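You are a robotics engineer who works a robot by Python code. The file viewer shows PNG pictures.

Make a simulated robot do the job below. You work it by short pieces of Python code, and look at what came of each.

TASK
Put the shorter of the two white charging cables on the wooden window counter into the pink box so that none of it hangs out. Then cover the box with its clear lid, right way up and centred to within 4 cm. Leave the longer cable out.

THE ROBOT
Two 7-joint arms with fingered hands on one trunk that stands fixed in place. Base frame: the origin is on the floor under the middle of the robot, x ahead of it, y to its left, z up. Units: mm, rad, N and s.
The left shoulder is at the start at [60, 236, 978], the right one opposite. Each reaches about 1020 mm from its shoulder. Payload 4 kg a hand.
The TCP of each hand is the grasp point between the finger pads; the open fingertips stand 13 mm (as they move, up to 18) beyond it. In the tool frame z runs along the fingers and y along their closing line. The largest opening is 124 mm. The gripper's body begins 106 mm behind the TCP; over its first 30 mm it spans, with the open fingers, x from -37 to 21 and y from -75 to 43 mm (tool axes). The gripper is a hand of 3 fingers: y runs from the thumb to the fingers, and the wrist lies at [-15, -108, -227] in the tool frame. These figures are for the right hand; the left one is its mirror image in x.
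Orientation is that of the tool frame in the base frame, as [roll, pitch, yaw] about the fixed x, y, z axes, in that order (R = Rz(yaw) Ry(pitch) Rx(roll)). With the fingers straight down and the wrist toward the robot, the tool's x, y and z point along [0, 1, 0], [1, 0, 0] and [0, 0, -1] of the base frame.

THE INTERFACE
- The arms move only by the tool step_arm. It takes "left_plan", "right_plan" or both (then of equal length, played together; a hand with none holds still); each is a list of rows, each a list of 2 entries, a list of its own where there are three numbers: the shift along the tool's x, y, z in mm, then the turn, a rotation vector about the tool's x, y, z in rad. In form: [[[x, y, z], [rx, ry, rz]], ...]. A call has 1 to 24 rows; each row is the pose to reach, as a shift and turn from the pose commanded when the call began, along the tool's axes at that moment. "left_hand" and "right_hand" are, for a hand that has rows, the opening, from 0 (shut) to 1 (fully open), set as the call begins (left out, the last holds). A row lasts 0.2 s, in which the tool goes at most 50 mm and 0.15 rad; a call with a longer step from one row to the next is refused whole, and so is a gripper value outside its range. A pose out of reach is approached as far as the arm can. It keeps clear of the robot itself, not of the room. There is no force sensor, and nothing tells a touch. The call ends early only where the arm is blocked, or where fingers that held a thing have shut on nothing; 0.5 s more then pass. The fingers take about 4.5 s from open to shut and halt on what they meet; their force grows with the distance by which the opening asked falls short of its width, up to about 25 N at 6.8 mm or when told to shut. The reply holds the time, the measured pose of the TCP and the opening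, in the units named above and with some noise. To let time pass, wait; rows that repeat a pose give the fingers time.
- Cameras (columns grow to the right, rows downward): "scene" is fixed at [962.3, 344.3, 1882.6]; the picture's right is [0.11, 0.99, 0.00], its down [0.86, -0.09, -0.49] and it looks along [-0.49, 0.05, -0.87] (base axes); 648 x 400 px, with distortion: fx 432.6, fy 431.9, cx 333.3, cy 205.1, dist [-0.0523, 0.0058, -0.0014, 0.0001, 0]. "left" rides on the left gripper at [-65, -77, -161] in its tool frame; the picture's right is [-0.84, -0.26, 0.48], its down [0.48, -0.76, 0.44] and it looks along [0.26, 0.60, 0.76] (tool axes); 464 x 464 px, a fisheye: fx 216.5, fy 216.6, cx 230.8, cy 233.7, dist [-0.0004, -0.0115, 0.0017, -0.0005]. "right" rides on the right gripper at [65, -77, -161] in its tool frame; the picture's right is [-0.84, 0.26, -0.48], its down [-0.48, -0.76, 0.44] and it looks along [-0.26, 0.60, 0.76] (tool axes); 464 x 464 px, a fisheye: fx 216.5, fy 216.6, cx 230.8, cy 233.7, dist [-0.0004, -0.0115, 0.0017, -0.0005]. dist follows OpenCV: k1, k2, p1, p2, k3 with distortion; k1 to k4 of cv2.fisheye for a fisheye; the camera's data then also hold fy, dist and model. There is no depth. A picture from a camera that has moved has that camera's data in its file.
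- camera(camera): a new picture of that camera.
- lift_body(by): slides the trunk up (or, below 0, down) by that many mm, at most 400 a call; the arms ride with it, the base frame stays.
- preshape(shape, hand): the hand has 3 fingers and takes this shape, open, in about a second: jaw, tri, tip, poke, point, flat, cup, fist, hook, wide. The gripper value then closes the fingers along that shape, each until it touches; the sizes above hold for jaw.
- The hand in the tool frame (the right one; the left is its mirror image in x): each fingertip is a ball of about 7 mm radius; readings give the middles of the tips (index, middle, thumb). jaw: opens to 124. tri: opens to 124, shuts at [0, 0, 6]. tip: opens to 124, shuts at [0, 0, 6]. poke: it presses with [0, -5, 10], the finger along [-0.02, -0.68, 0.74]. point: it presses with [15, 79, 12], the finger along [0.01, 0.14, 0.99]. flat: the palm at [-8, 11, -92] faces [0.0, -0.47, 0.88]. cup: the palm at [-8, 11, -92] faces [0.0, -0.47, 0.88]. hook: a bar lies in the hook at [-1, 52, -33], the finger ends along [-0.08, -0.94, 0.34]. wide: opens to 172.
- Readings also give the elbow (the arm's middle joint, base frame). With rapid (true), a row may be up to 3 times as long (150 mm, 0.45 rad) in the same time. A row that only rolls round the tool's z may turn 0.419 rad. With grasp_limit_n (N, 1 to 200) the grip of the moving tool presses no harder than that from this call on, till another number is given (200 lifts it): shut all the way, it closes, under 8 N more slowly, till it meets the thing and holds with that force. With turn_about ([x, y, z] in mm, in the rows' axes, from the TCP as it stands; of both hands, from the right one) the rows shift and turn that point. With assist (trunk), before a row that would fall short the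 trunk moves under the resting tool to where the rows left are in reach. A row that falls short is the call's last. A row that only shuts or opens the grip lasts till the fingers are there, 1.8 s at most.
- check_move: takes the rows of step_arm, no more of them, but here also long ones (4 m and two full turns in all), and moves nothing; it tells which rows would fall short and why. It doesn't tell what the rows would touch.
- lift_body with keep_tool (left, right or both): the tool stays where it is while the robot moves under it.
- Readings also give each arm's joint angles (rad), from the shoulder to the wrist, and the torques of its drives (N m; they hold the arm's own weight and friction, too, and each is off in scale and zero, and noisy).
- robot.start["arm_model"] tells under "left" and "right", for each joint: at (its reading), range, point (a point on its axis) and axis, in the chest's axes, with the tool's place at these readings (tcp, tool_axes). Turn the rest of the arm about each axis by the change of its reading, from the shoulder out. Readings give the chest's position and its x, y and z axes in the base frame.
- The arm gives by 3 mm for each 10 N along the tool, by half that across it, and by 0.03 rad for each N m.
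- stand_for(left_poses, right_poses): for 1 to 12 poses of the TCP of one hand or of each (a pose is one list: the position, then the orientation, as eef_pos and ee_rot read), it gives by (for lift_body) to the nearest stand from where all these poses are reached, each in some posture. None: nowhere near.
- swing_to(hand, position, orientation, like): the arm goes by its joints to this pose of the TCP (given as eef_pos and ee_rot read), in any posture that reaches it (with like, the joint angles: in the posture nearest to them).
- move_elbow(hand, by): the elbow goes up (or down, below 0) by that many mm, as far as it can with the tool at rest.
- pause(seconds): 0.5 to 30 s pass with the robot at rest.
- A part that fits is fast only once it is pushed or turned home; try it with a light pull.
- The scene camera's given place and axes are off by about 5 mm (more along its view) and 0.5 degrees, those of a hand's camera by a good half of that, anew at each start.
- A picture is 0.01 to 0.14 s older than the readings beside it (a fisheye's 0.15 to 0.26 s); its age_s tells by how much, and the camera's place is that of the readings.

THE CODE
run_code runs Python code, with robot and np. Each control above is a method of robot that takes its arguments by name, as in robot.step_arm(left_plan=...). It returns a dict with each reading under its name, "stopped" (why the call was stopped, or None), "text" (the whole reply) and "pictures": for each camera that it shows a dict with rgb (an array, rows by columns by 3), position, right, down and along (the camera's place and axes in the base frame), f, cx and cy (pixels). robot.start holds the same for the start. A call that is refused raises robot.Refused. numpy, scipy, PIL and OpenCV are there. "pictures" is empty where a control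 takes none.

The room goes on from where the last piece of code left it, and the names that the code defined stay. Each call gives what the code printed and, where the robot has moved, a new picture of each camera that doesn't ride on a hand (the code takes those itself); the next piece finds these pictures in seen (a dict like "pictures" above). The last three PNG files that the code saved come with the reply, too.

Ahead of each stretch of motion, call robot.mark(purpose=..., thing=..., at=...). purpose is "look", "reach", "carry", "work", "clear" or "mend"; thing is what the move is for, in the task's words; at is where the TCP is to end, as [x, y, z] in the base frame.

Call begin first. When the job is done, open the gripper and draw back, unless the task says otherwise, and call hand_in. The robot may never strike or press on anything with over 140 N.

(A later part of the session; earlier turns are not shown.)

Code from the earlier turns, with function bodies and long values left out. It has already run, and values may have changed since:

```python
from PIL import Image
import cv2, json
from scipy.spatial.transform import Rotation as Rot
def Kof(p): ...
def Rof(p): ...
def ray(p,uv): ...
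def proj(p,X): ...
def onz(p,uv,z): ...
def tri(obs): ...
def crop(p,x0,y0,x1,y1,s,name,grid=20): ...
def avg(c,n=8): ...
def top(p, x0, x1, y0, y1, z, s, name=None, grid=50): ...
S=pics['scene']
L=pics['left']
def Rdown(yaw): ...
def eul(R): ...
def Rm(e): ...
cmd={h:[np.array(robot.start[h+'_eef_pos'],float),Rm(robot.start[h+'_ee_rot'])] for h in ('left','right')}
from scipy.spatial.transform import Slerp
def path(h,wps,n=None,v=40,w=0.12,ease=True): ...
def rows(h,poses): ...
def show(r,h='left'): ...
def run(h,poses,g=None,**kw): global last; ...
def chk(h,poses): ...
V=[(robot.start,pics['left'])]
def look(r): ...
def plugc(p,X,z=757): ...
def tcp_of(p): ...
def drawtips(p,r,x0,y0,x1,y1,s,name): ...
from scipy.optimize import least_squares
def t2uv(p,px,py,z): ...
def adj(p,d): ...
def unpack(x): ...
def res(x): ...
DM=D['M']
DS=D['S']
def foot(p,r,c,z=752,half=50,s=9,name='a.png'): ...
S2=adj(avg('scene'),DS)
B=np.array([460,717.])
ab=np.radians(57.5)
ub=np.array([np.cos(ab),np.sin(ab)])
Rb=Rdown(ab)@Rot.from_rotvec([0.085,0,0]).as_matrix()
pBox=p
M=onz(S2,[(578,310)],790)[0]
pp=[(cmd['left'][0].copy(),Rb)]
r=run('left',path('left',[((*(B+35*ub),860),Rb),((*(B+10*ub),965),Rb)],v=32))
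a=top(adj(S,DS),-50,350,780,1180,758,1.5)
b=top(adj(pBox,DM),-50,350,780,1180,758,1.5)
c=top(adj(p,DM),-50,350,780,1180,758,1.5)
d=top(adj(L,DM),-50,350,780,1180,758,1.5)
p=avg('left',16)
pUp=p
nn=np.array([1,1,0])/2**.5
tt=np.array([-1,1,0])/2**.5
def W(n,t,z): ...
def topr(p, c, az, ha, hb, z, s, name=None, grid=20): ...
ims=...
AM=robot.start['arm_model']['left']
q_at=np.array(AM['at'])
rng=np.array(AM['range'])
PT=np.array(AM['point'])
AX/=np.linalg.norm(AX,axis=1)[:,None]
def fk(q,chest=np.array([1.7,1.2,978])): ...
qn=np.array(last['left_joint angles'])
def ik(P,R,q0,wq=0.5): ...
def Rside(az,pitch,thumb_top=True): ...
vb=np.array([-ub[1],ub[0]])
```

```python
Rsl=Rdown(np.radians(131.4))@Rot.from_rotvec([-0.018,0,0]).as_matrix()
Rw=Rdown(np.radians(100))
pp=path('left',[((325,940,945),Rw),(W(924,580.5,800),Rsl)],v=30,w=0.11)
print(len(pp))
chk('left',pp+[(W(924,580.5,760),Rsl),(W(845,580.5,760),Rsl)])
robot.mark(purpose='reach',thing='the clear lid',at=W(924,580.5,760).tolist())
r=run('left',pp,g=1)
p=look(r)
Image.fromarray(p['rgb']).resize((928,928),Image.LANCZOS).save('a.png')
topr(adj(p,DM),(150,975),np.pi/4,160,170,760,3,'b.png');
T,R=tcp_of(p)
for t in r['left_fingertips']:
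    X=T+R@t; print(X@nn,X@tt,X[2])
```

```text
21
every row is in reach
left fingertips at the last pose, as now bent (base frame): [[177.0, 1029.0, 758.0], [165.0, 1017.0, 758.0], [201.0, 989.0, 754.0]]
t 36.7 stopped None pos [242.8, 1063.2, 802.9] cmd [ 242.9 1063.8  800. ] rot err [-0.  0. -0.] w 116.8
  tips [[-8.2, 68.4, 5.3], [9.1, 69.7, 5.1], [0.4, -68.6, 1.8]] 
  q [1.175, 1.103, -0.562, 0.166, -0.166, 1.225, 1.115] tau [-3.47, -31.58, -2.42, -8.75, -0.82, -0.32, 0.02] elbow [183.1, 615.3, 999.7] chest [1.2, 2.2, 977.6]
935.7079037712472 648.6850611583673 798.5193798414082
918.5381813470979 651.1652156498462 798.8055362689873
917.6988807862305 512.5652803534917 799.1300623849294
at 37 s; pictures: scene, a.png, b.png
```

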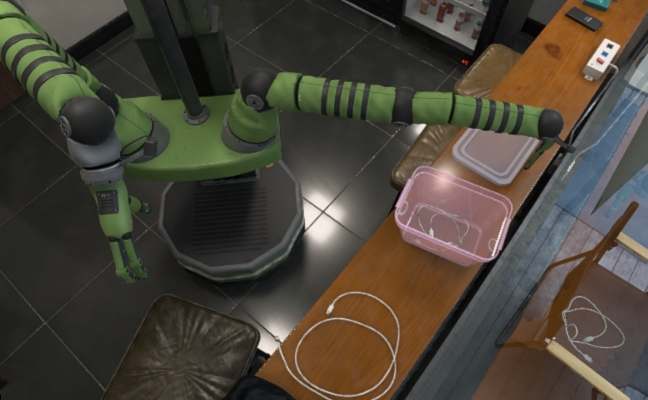

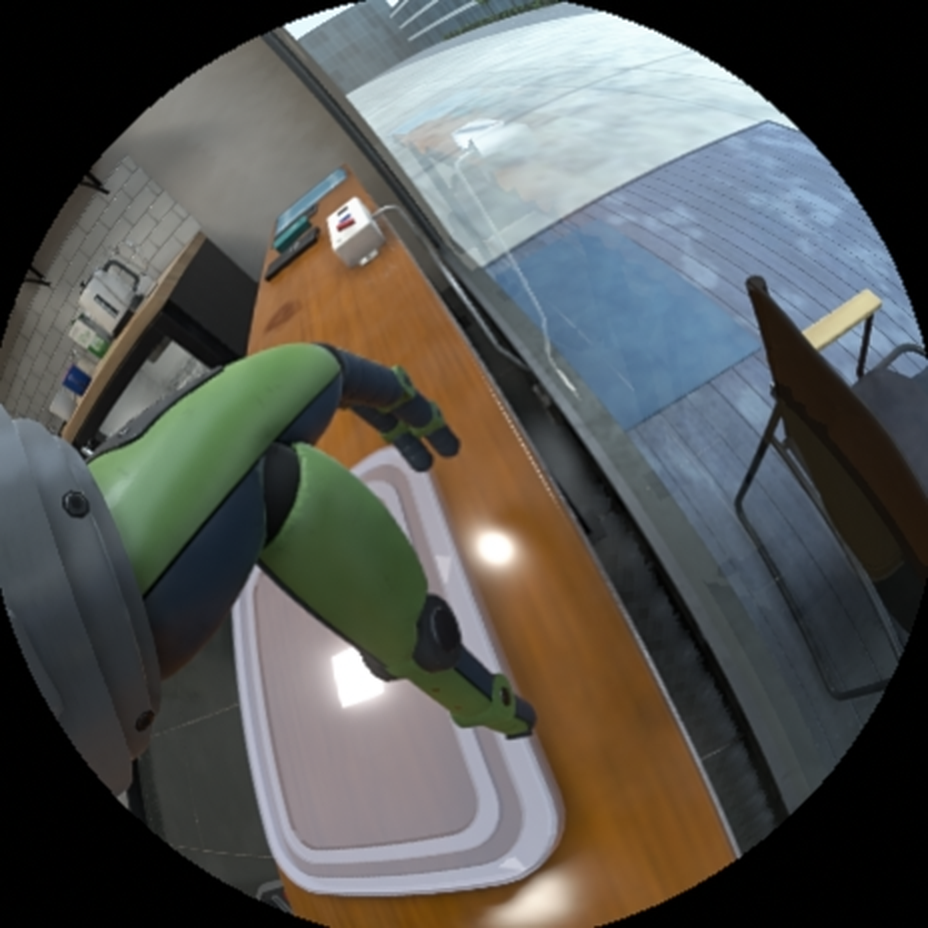

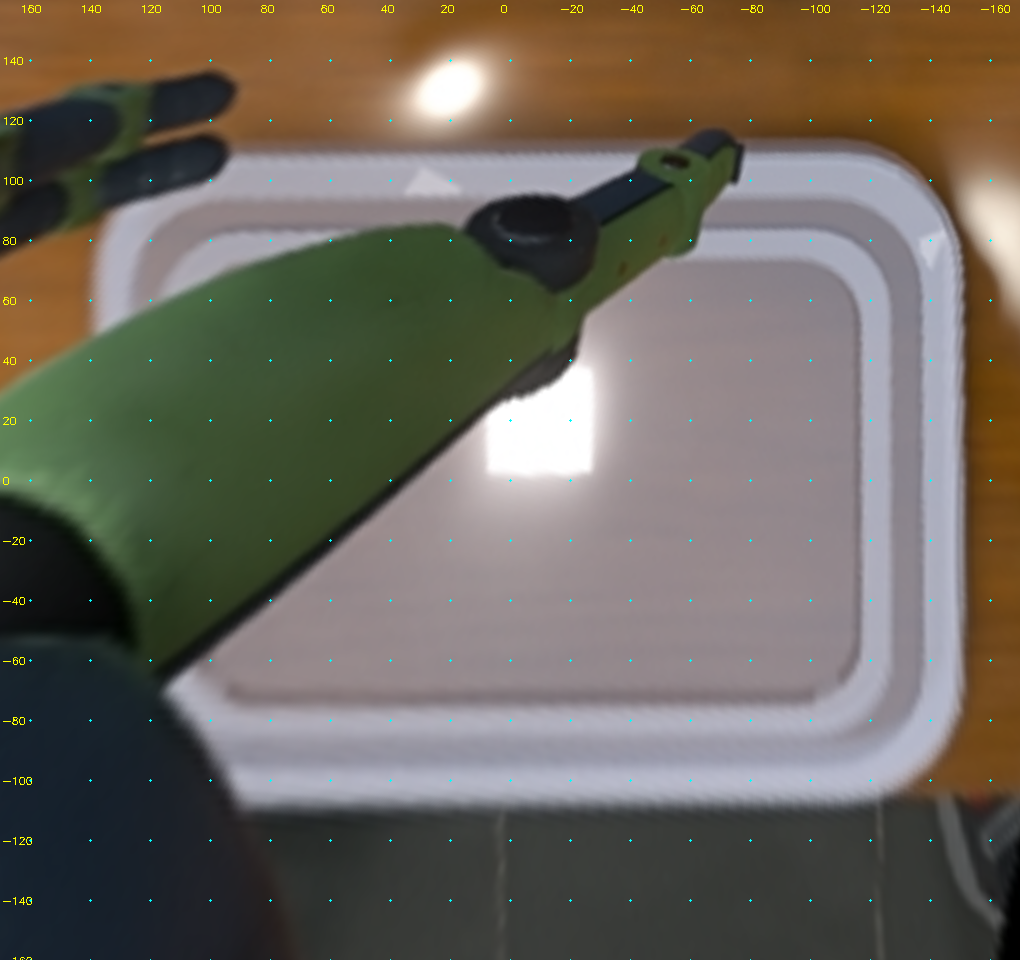

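```python
crop(p,200,340,300,460,8,'a.png',10)
crop(V[-3][1],55,290,145,430,7,'b.png',10)
ims=[topr(q,(150,975),np.pi/4,140,170,764,2) for q in (adj(S,DS),adj(pBox,DM),adj(pUp,DM),adj(p,DM))]
Image.fromarray(np.vstack([np.hstack(ims[:2]),np.hstack(ims[2:])])).save('c.png')
chk('left',[(W(926,580.5,780),Rsl),(W(926,580.5,761),Rsl),(W(845,580.5,761),Rsl)])
```

```text
every row is in reach
left fingertips at the last pose, as now bent (base frame): [[147.0, 1063.0, 760.0], [134.0, 1052.0, 760.0], [232.0, 954.0, 760.0]]
at 39 s; pictures: scene, a.png, b.png, c.png
```

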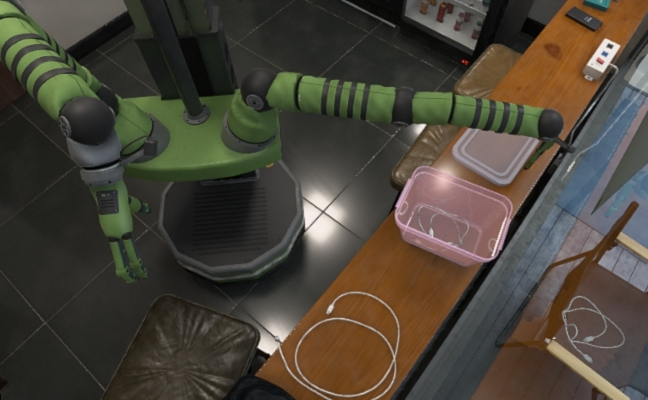

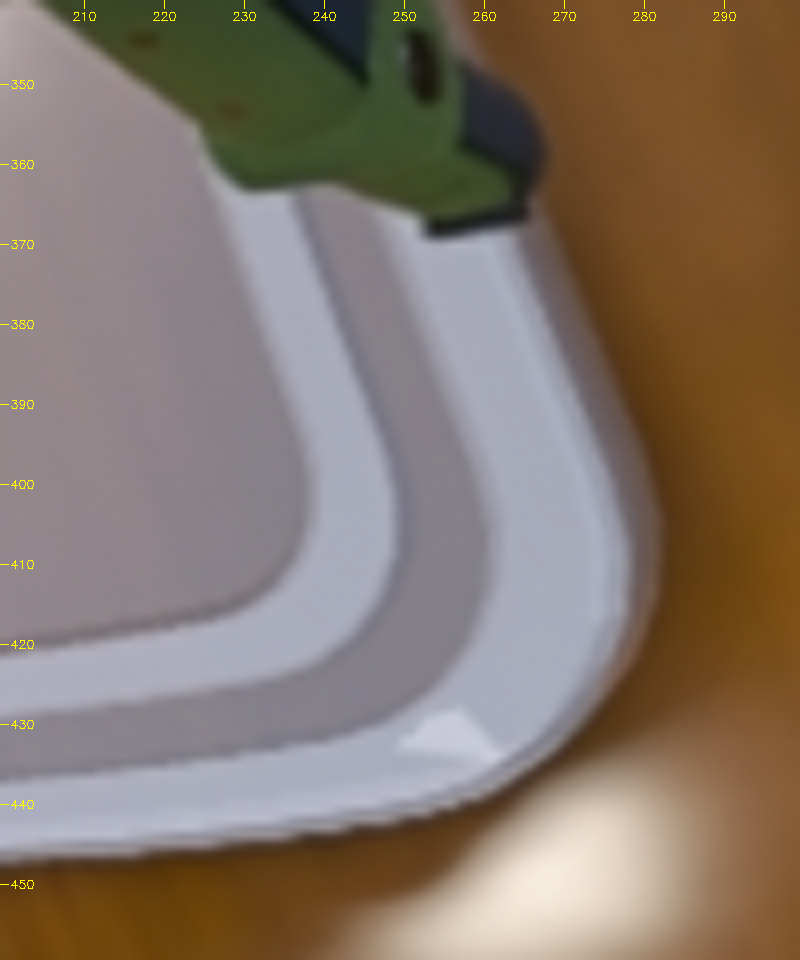

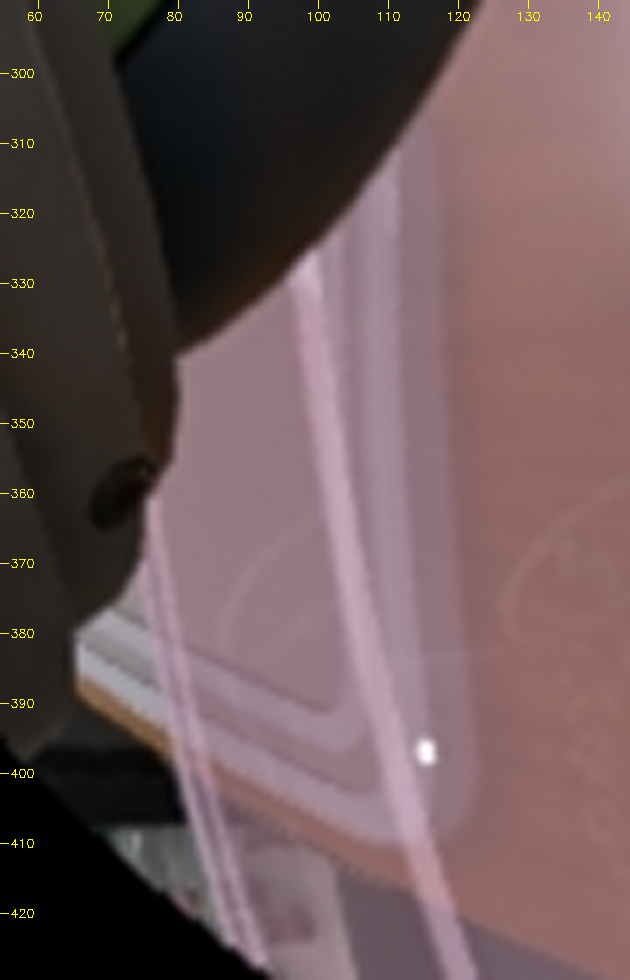

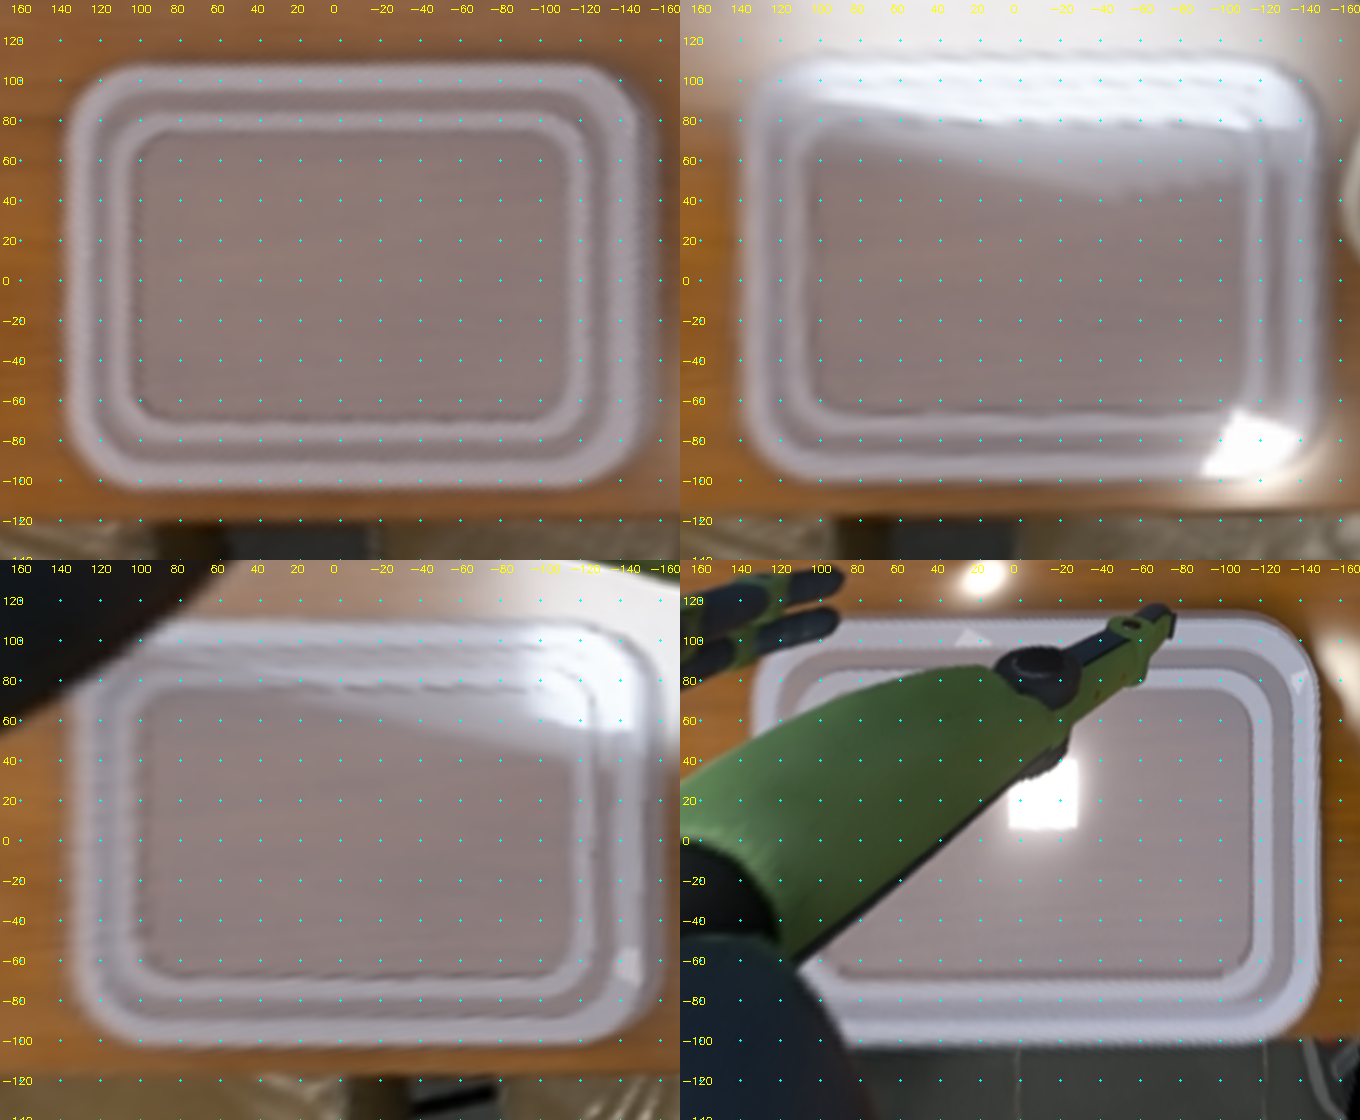

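```python
robot.mark(purpose='work',thing='the clear lid',at=W(849,577,761).tolist())
pp=[(W(n,t,z),Rsl) for n,t,z in [(925,580,792),(926,578,776),(925,577,764),(920,577,761),(912,577,761),(902,577,761),(890,577,761),(878,577,761),(866,577,761),(856,577,761),(851,577,761),(849,577,761)]]
r=run('left',pp)
p=look(r)
Image.fromarray(p['rgb']).resize((928,928),Image.LANCZOS).save('a.png')
topr(adj(p,DM),W(731,576.5,0),np.pi/4,160,170,764,3,'b.png');
T,R=tcp_of(p)
for t in r['left_fingertips']:
    X=T+R@t; print(X@nn,X@tt,X[2])
```

```text
t 42.0 stopped None pos [193.1, 1007.9, 763.7] cmd [ 192.3 1008.3  761. ] rot err [-0.  0. -0.] w 116.8
  tips [[-8.2, 68.4, 5.3], [9.1, 69.7, 5.1], [0.4, -68.6, 1.8]] 
  q [0.944, 0.782, -0.665, 1.058, -0.291, 0.714, 1.25] tau [-3.14, -28.18, -4.54, -8.13, -0.59, -0.17, -0.06] elbow [214.6, 569.3, 1134.6] chest [1.2, 2.1, 977.8]
861.6348505357938 644.8879982719117 760.1728555289009
844.4694409570623 647.3859427819756 760.4677452008251
843.4863304670565 508.78309336079553 761.04489215611
at 42 s; pictures: scene, a.png, b.png
```

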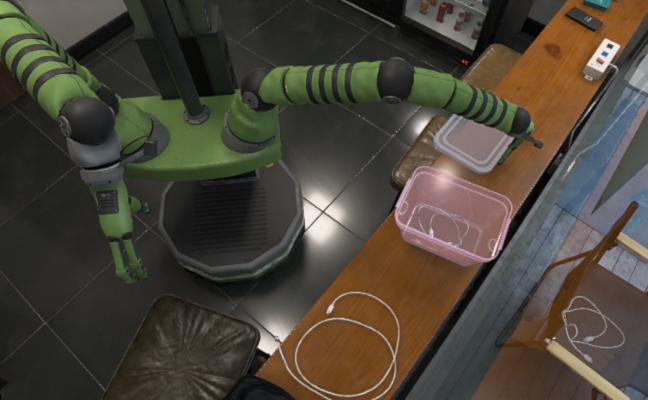

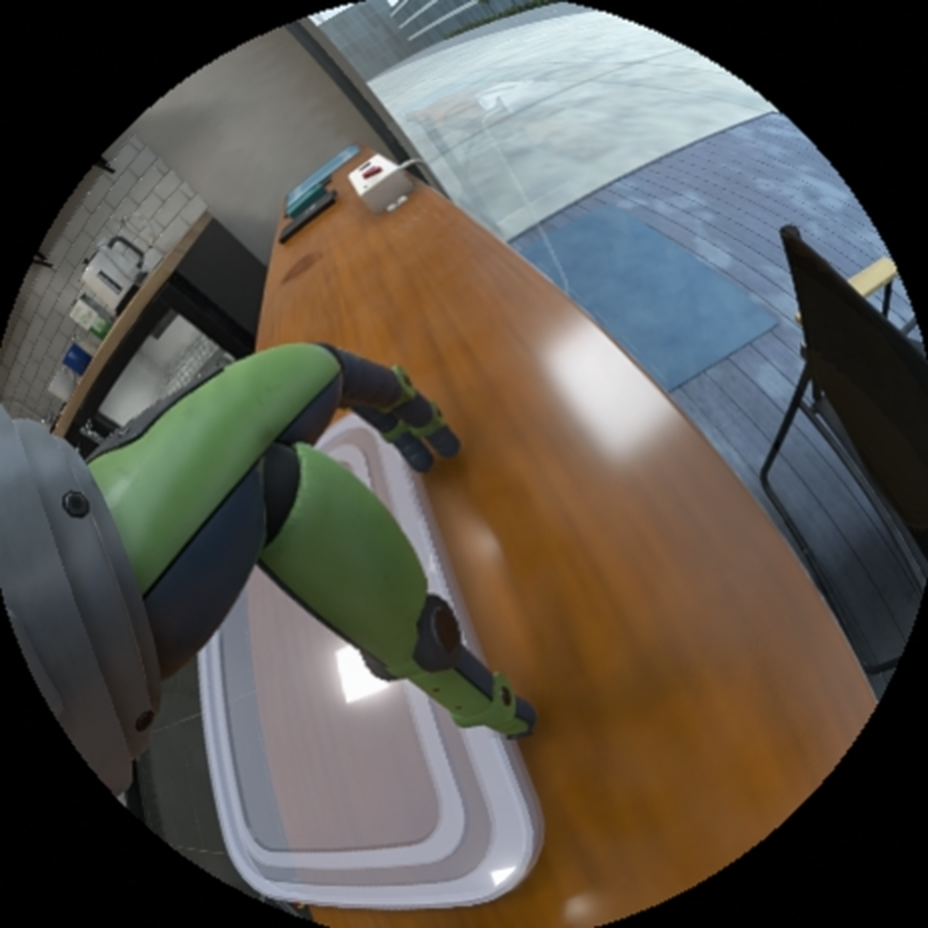

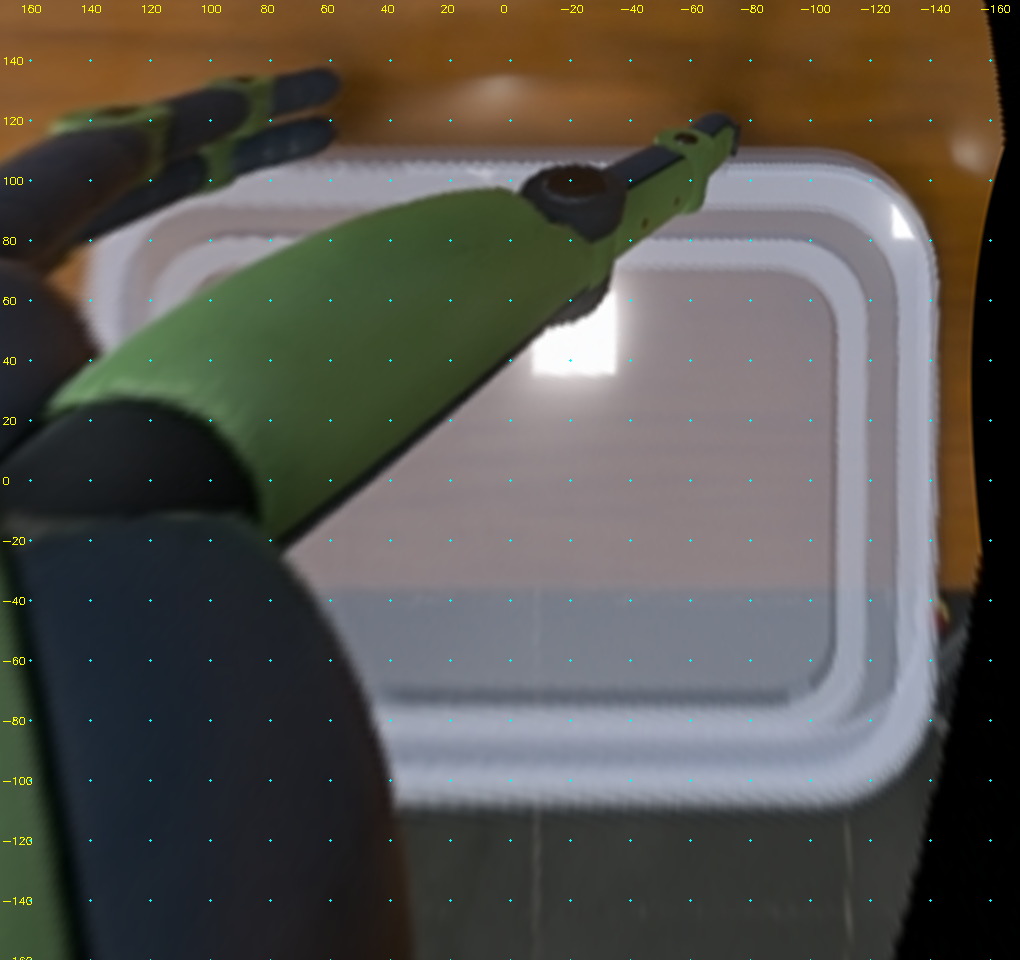

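```python
def toolpt(p,uv,x):
    T,R=tcp_of(p); q=adj(p,DM); o=R.T@(q['position']-T); d=R.T@ray(q,uv)[0]; return o+d*(x-o[0])/d[0]
for uv,x in [((218.3,222.3),-16),((237,251.5),-16),((231.5,268),-9)]: print(toolpt(pBox,uv,x))
Rp=Rside(45,-15)
sl=Slerp([0,1],Rot.from_matrix([Rsl,Rp])); print(Rot.from_matrix(Rsl.T@Rp).magnitude())
wps=[(W(850,577,815),Rsl),(W(740,577,875),sl(0.35).as_matrix()),(W(610,577,845),sl(0.75).as_matrix()),(W(580,576.5,757),Rp)]
pp=path('left',wps,n=24,v=35,w=0.12)
d=[Rot.from_matrix(a[1].T@b[1]).magnitude() for a,b in zip(pp,pp[1:])]; print(max(d),max(np.linalg.norm(a[0]-b[0]) for a,b in zip(pp,pp[1:])))
q=np.array(last['left_joint angles'])
for i,(P_,R_) in enumerate(pp):
    q,e=ik(P_,R_,q); hw=max(69-2.75*(i-1),32)
    tips=[P_+R_@np.array(v) for v in [(9,hw,5),(-9,hw,5),(0,-hw,5),(0,65,-50)]]
    print(i,q,round(e,1),[(int(x@nn),int(x[2])) for x in tips])
chk('left',pp+[(W(639,576.5,757),Rp)])
```

```text
[-16.    39.41 -31.  ]
[-16.    19.52  -8.99]
[ -9.     4.37 -14.81]
2.2926890861750406
0.12905540034522947 24.623298824656768
0 [ 0.95  0.79 -0.66  1.04 -0.29  0.72  1.25] 0.0 [(844, 761), (862, 761), (844, 759), (853, 816)]
1 [ 0.95  0.77 -0.66  1.04 -0.29  0.74  1.24] 0.0 [(844, 775), (862, 775), (845, 773), (853, 830)]
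2 [ 0.95  0.75 -0.66  1.03 -0.29  0.77  1.22] 0.0 [(845, 797), (863, 797), (845, 794), (853, 852)]
3 [ 0.95  0.72 -0.64  1.02 -0.27  0.8   1.2 ] 0.0 [(843, 813), (861, 814), (846, 814), (851, 868)]
4 [ 0.99  0.66 -0.6   1.05 -0.2   0.8   1.2 ] 0.0 [(834, 823), (852, 825), (843, 833), (837, 878)]
5 [ 1.03  0.59 -0.56  1.12 -0.12  0.77  1.19] 0.0 [(816, 832), (834, 835), (832, 852), (815, 886)]
6 [ 1.08  0.51 -0.52  1.22 -0.04  0.74  1.18] 0.0 [(794, 838), (811, 842), (814, 868), (787, 890)]
7 [ 1.14  0.43 -0.48  1.32  0.06  0.7   1.14] 0.0 [(770, 843), (787, 848), (793, 880), (758, 890)]
8 [ 1.22  0.37 -0.43  1.41  0.19  0.66  1.08] 0.0 [(747, 844), (763, 850), (771, 889), (728, 887)]
9 [ 1.31  0.32 -0.37  1.49  0.34  0.64  1.  ] 0.0 [(727, 843), (742, 850), (752, 894), (702, 880)]
10 [ 1.41  0.29 -0.31  1.56  0.52  0.63  0.89] 0.0 [(709, 841), (723, 848), (733, 896), (679, 871)]
11 [ 1.51  0.27 -0.27  1.64  0.71  0.64  0.76] 0.0 [(690, 837), (703, 845), (712, 896), (655, 860)]
12 [ 1.6   0.27 -0.23  1.71  0.9   0.67  0.63] 0.0 [(671, 834), (682, 841), (690, 894), (631, 847)]
13 [ 1.68  0.27 -0.21  1.77  1.08  0.73  0.52] 0.0 [(652, 829), (662, 837), (669, 891), (608, 834)]
14 [ 1.74  0.28 -0.2   1.83  1.23  0.8   0.43] 0.0 [(636, 825), (644, 832), (649, 886), (589, 820)]
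15 [ 1.8   0.31 -0.19  1.87  1.36  0.88  0.36] 0.0 [(622, 819), (629, 826), (631, 880), (573, 806)]
16 [ 1.85  0.34 -0.18  1.91  1.47  0.96  0.32] 0.0 [(611, 812), (617, 818), (617, 875), (561, 792)]
17 [ 1.89  0.39 -0.16  1.95  1.56  1.04  0.29] 0.0 [(605, 802), (609, 807), (606, 866), (554, 775)]
18 [ 1.93  0.46 -0.14  1.97  1.66  1.12  0.26] 0.0 [(599, 786), (602, 789), (596, 850), (549, 753)]
19 [ 1.96  0.53 -0.11  1.99  1.74  1.19  0.24] 0.0 [(595, 766), (597, 769), (587, 830), (547, 728)]
20 [ 1.98  0.6  -0.09  1.99  1.8   1.25  0.23] 0.0 [(593, 749), (594, 751), (582, 813), (546, 708)]
21 [ 1.99  0.65 -0.07  1.99  1.83  1.29  0.22] 0.0 [(593, 737), (593, 738), (578, 800), (547, 693)]
22 [ 2.    0.68 -0.06  1.98  1.86  1.31  0.22] 0.0 [(593, 729), (593, 730), (577, 791), (548, 684)]
23 [ 2.    0.69 -0.05  1.98  1.86  1.31  0.22] 0.0 [(593, 727), (593, 727), (576, 789), (548, 681)]
every row is in reach
left fingertips at the last pose, as now bent (base frame): [[54.0, 879.0, 694.0], [66.0, 867.0, 694.0], [32.0, 846.0, 827.0]]
at 44 s; pictures: scene
```

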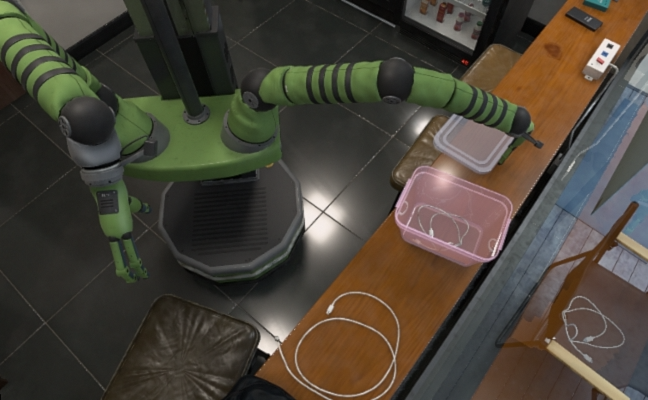

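```python
ims=[]
for k in (0,1,2,5):
    crop(V[k][1],170,220,280,380,4,'a.png',10); ims.append(np.array(Image.open('a.png'))); print(V[k][0]['left_fingertips'])
Image.fromarray(np.hstack(ims)).save('a.png')
for x in (-7,-9,-11,-14):
    print(x,toolpt(V[0][1],(251.3,342.8),x),toolpt(V[1][1],(238,283),x),toolpt(V[2][1],(237.5,279),x),toolpt(V[5][1],(232,268),x))
for x in (-12,-16,-20):
    print(x,toolpt(V[0][1],(221,313),x),toolpt(V[1][1],(212,266),x),toolpt(V[5][1],(206,254),x))
```

```text
[[-8.4, 69.3, 4.8], [8.6, 68.7, 5.1], [0.1, -69.2, 2.5]]
[[-8.3, 24.2, 5.6], [9.0, 24.2, 5.2], [-0.1, -25.6, 8.1]]
[[-8.0, 18.3, 3.8], [9.1, 20.3, 5.7], [0.4, -19.1, 8.1]]
[[-8.1, 3.3, 4.9], [8.5, 2.9, 5.2], [0.0, -5.5, 7.2]]
-7 [ -7.   -57.45 -16.51] [-7.   -5.96 -5.75] [-7.   -1.64 -4.04] [-7.    7.65 -8.61]
-9 [ -9.   -58.11 -21.38] [ -9.    -8.38 -10.99] [-9.   -4.21 -9.34] [ -9.     4.76 -13.74]
-11 [-11.   -58.78 -26.26] [-11.   -10.81 -16.22] [-11.    -6.78 -14.63] [-11.     1.87 -18.88]
-14 [-14.   -59.78 -33.57] [-14.   -14.45 -24.08] [-14.   -10.64 -22.58] [-14.    -2.46 -26.59]
-12 [-12.   -41.9  -57.42] [-12.    -9.74 -53.47] [-12.    -2.29 -57.51]
-16 [-16.   -44.52 -65.03] [-16.   -14.76 -61.36] [-16.    -7.87 -65.1 ]
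-20 [-20.   -47.14 -72.63] [-20.   -19.78 -69.24] [-20.   -13.44 -72.69]
at 44 s; pictures: a.png
```

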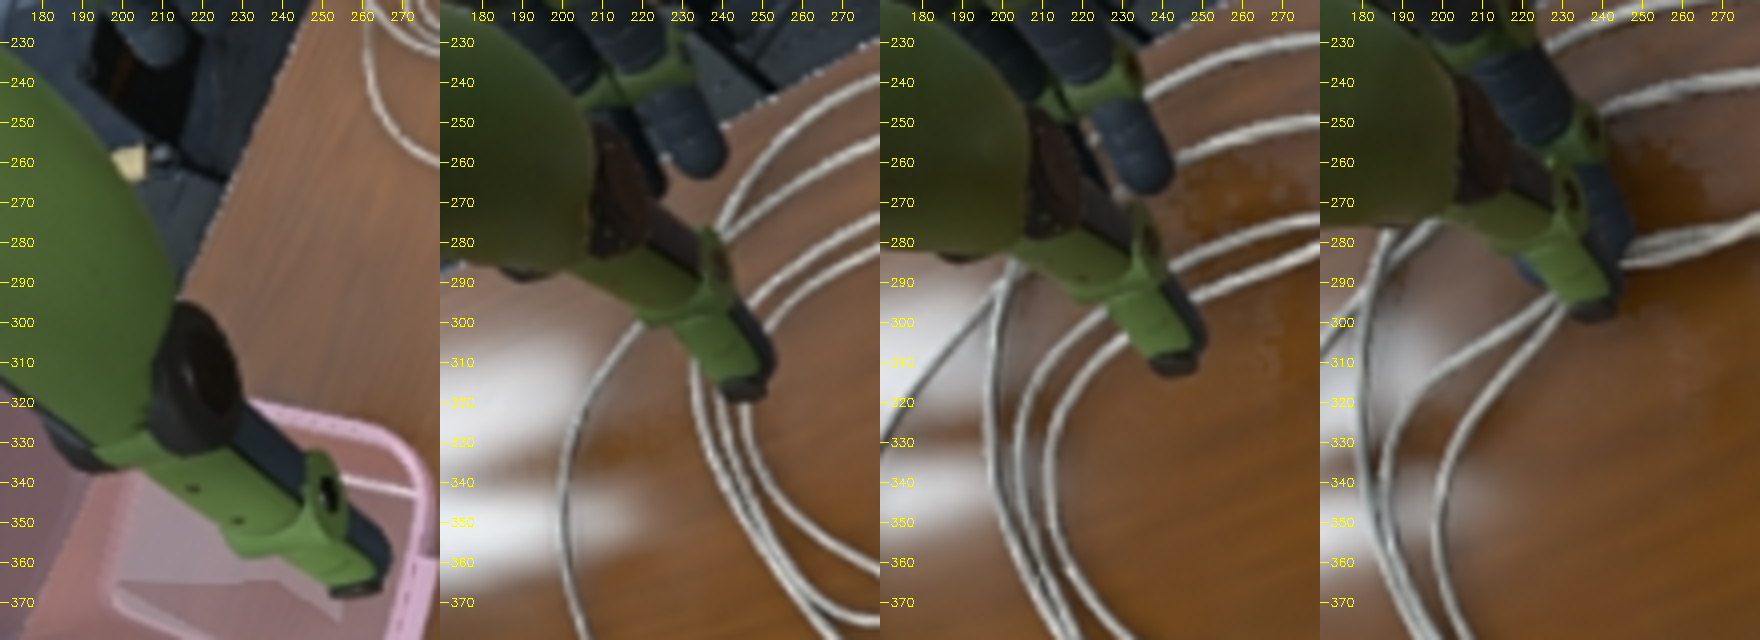

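```python
Rp=Rside(45,20)
sl=Slerp([0,1],Rot.from_matrix([Rsl,Rp])); print(Rot.from_matrix(Rsl.T@Rp).magnitude())
wps=[(W(851,577,810),Rsl),(W(745,577,860),sl(0.35).as_matrix()),(W(615,577,840),sl(0.78).as_matrix()),(W(592,576.5,760),Rp)]
pp=path('left',wps,n=22,v=35,w=0.12)
d=[Rot.from_matrix(a[1].T@b[1]).magnitude() for a,b in zip(pp,pp[1:])]; print(max(d))
ok=True
for i,(P_,R_) in enumerate(pp):
    hw=max(69-2.75*(i-1),35)
    tips=[P_+R_@np.array(v) for v in [(9,hw,5),(-9,hw,5),(0,-hw,5),(0,hw+25,-40)]]
    if i>3 and any(x@nn>605 and x[2]<785 for x in tips[:2]+tips[3:]): ok=False; print(i,[(int(x@nn),int(x[2])) for x in tips])
chk('left',pp+[(W(649,576.5,760),Rp)])
if ok and max(d)<0.15:
    robot.mark(purpose='reach',thing='the clear lid',at=W(649,576.5,760).tolist())
    r=run('left',pp,g=0.45)
    p=look(r)
    Image.fromarray(p['rgb']).resize((928,928),Image.LANCZOS).save('a.png')
    Sn=adj(avg('scene'),DS)
    Image.fromarray(np.hstack([topr(q,W(731,576.5,0),np.pi/4,160,170,764,2) for q in (adj(p,DM),Sn)])).save('b.png')
    crop(Sn,380,50,540,190,7,'c.png')
    T,R=tcp_of(p)
    for t in r['left_fingertips']:
        X=T+R@t; print(X@nn,X@tt,X[2])
```

```text
1.9595925266286645
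0.12089388693655594
every row is in reach
left fingertips at the last pose, as now bent (base frame): [[31.0, 857.0, 696.0], [44.0, 845.0, 696.0], [68.0, 883.0, 827.0]]
t 51.3 stopped None pos [10.5, 823.1, 761.6] cmd [ 11.  826.3 760. ] rot err [ 0. -0.  0.] w 56.4
  tips [[-8.1, 34.7, 4.5], [8.7, 34.6, 4.9], [-0.3, -36.8, 6.6]] 
  q [1.658, 0.379, -0.326, 2.005, 1.452, 0.754, 0.782] tau [2.09, -20.87, -2.61, -5.8, 0.25, 0.6, -0.07] elbow [32.8, 524.8, 1251.7] chest [0.9, 2.2, 978.5]
580.5479933038672 581.759415994642 726.7874923790268
580.9388546104228 564.9595942711104 726.7232774184808
607.1128750540902 573.8404027594968 793.1863177120238
at 51 s; pictures: scene, a.png, b.png, c.png
```

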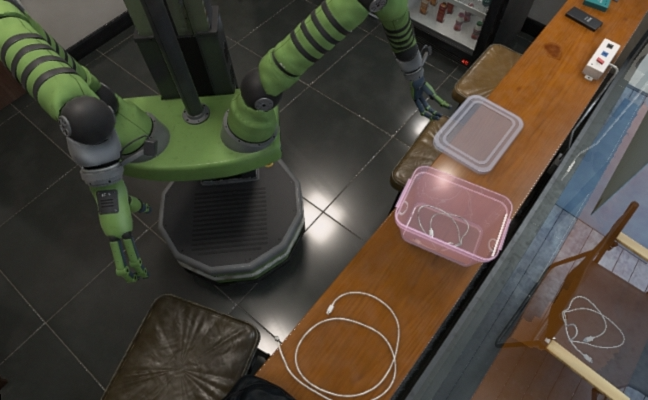

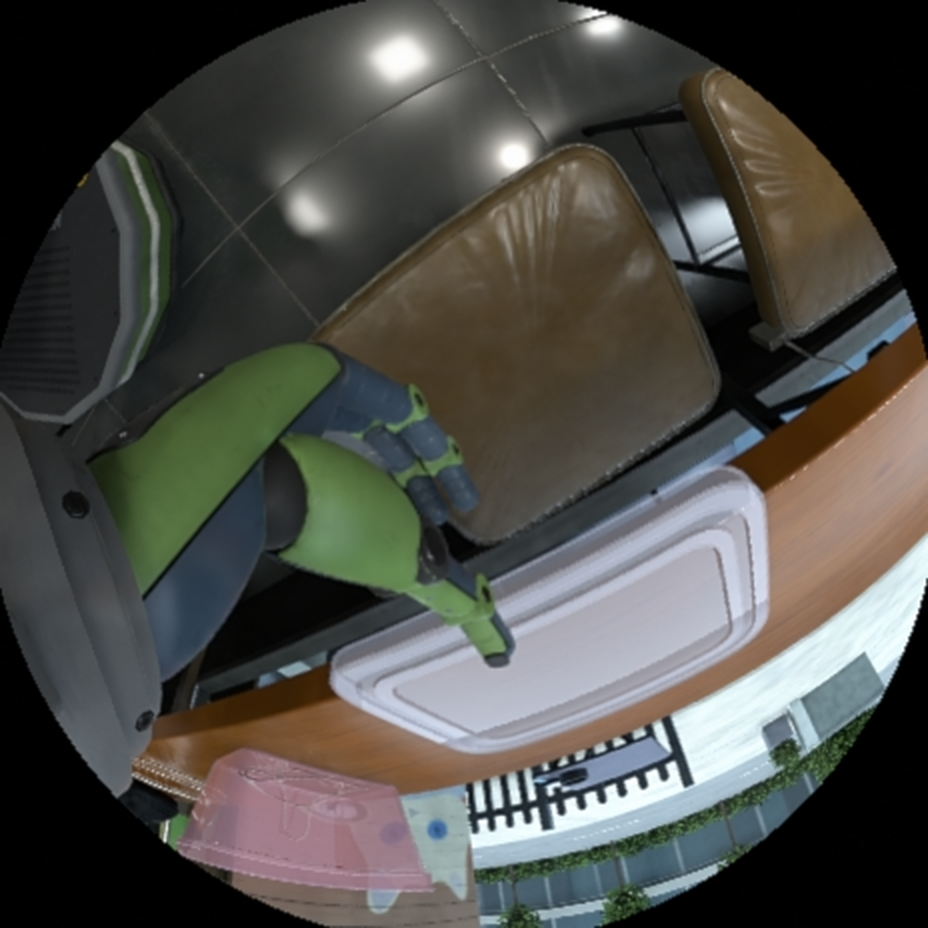

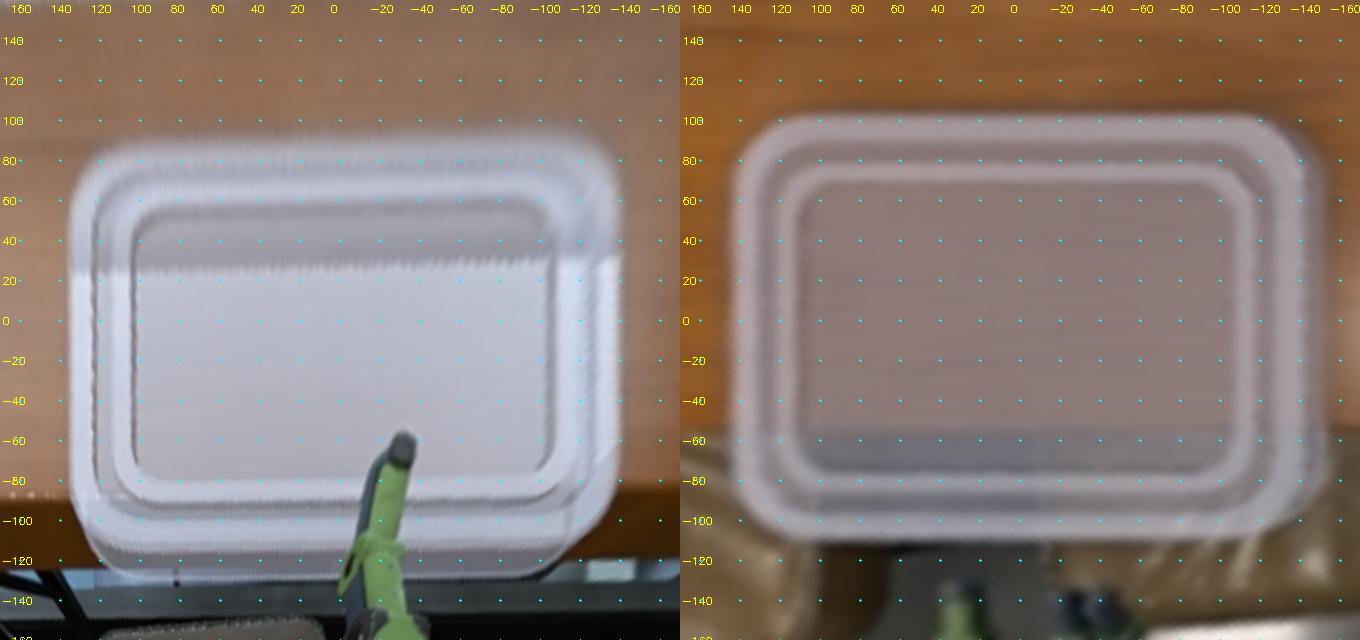

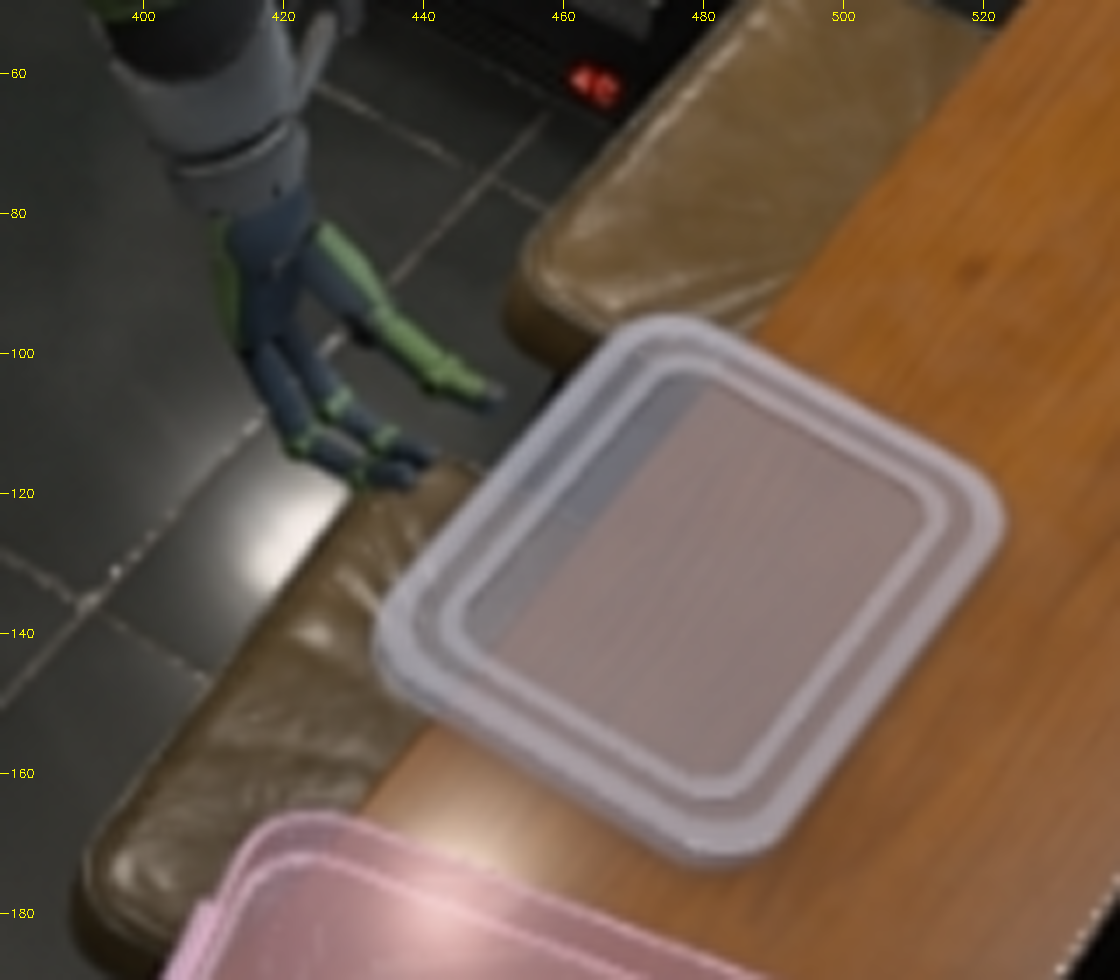

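```python
pPre=p
pp=[(W(n,576,759),Rp) for n in (598,612,628,641,647,648)]
r=run('left',pp)
r=run('left',[(W(648,576,759),Rp)]*2,g=0,grasp_limit_n=20)
p=look(r)
Image.fromarray(p['rgb']).resize((928,928),Image.LANCZOS).save('a.png')
Sn=adj(avg('scene'),DS)
Image.fromarray(np.hstack([topr(q,W(731,576.5,0),np.pi/4,160,170,764,2) for q in (adj(p,DM),Sn)])).save('b.png')
crop(Sn,380,50,540,190,7,'c.png')
```

```text
t 52.9 stopped None pos [49.0, 862.5, 761.8] cmd [ 50.9 865.5 759. ] rot err [-0. -0.  0.] w 56.4
  tips [[-8.1, 34.7, 4.5], [8.7, 34.6, 4.9], [-0.3, -36.8, 6.6]] 
  q [1.58, 0.403, -0.305, 1.916, 1.424, 0.689, 0.909] tau [0.73, -22.51, -2.35, -6.03, 0.15, 0.36, -0.06] elbow [45.8, 535.0, 1243.1] chest [0.9, 2.3, 978.5]
t 56.2 stopped None pos [49.2, 862.6, 762.2] cmd [ 50.9 865.5 759. ] rot err [ 0.   -0.01  0.  ] w 6.6
  tips [[-7.6, 5.2, 4.5], [10.2, 4.0, 3.1], [0.6, -11.8, 7.9]] 
  q [1.583, 0.405, -0.304, 1.916, 1.433, 0.696, 0.904] tau [1.05, -20.23, -2.24, -4.95, -0.11, 0.02, -0.21] elbow [45.1, 535.2, 1241.6] chest [0.9, 2.2, 978.5]
at 56 s; pictures: scene, a.png, b.png, c.png
```

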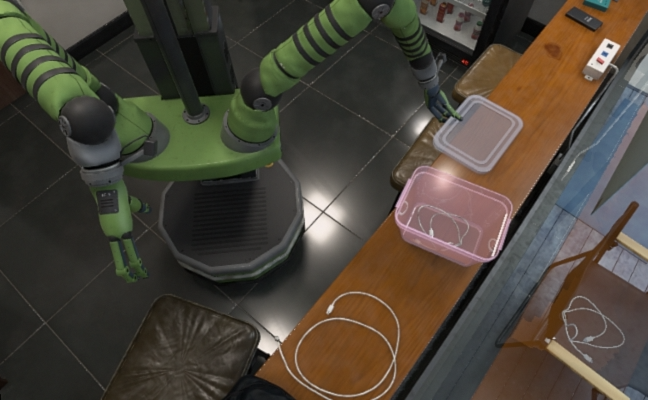

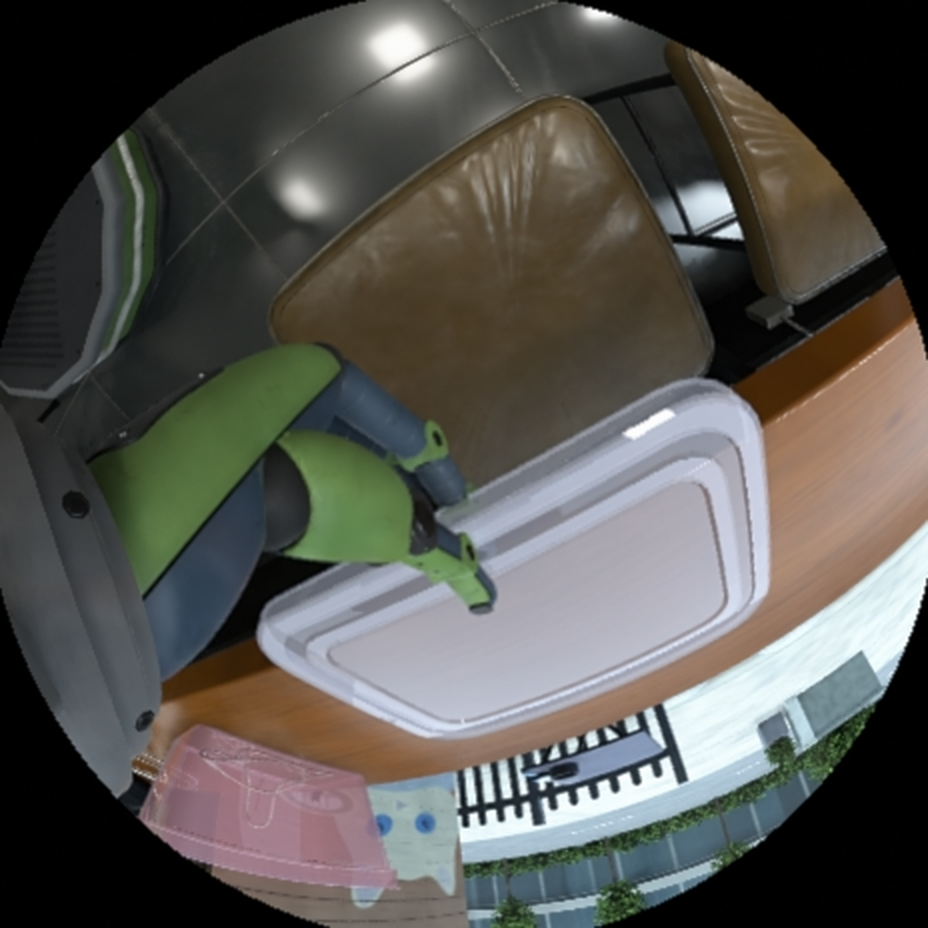

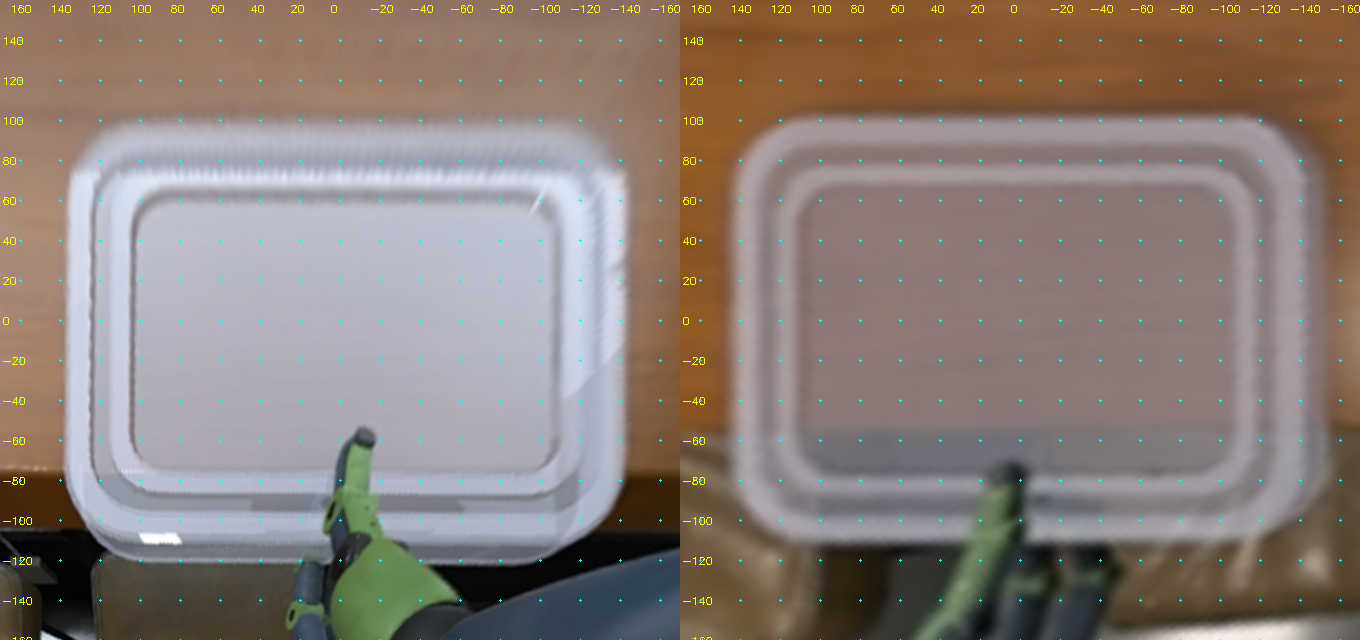

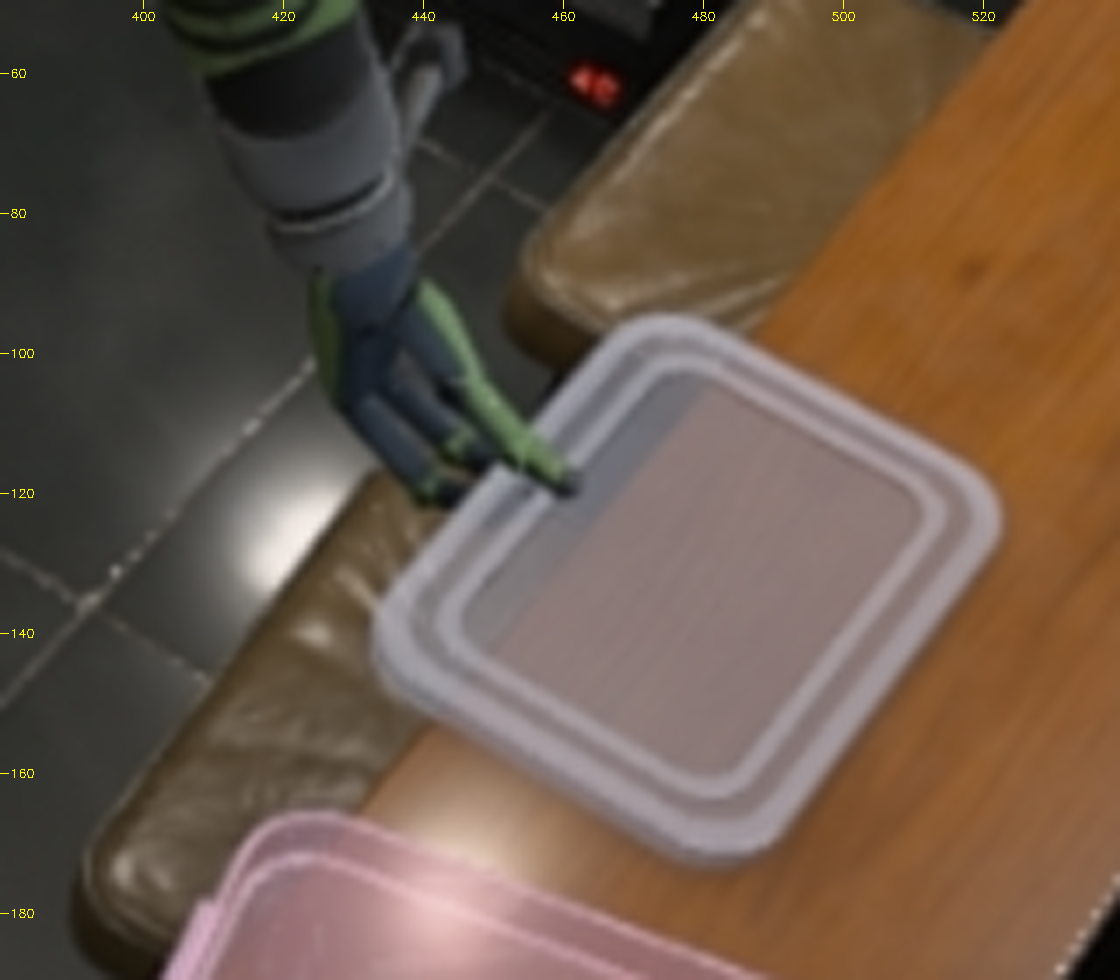

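```python
pGr=p
robot.mark(purpose='carry',thing='the clear lid',at=[*(B+115*vb),905])
r=run('left',[(W(n,576,z),Rp) for n,z in [(648,764),(648,776),(650,795),(654,818),(660,840),(663,850)]])
p=look(r)
Image.fromarray(p['rgb']).resize((928,928),Image.LANCZOS).save('a.png')
Sn=adj(avg('scene'),DS)
Image.fromarray(np.hstack([topr(q,W(746,576.5,0),np.pi/4,160,170,854,2) for q in (adj(p,DM),Sn)])).save('b.png')
```

```text
t 57.8 stopped None pos [60.5, 875.6, 853.6] cmd [ 61.5 876.1 850. ] rot err [-0.  0.  0.] w 4.9
  tips [[-7.6, 5.2, 4.5], [10.9, 6.4, 5.2], [2.0, -9.4, 8.5]] 
  q [1.497, 0.239, -0.372, 1.878, 1.162, 0.724, 1.22] tau [1.04, -21.1, -2.46, -7.84, 0.35, 0.41, -0.09] elbow [56.2, 487.3, 1288.6] chest [1.0, 2.2, 978.4]
at 58 s; pictures: scene, a.png, b.png
```

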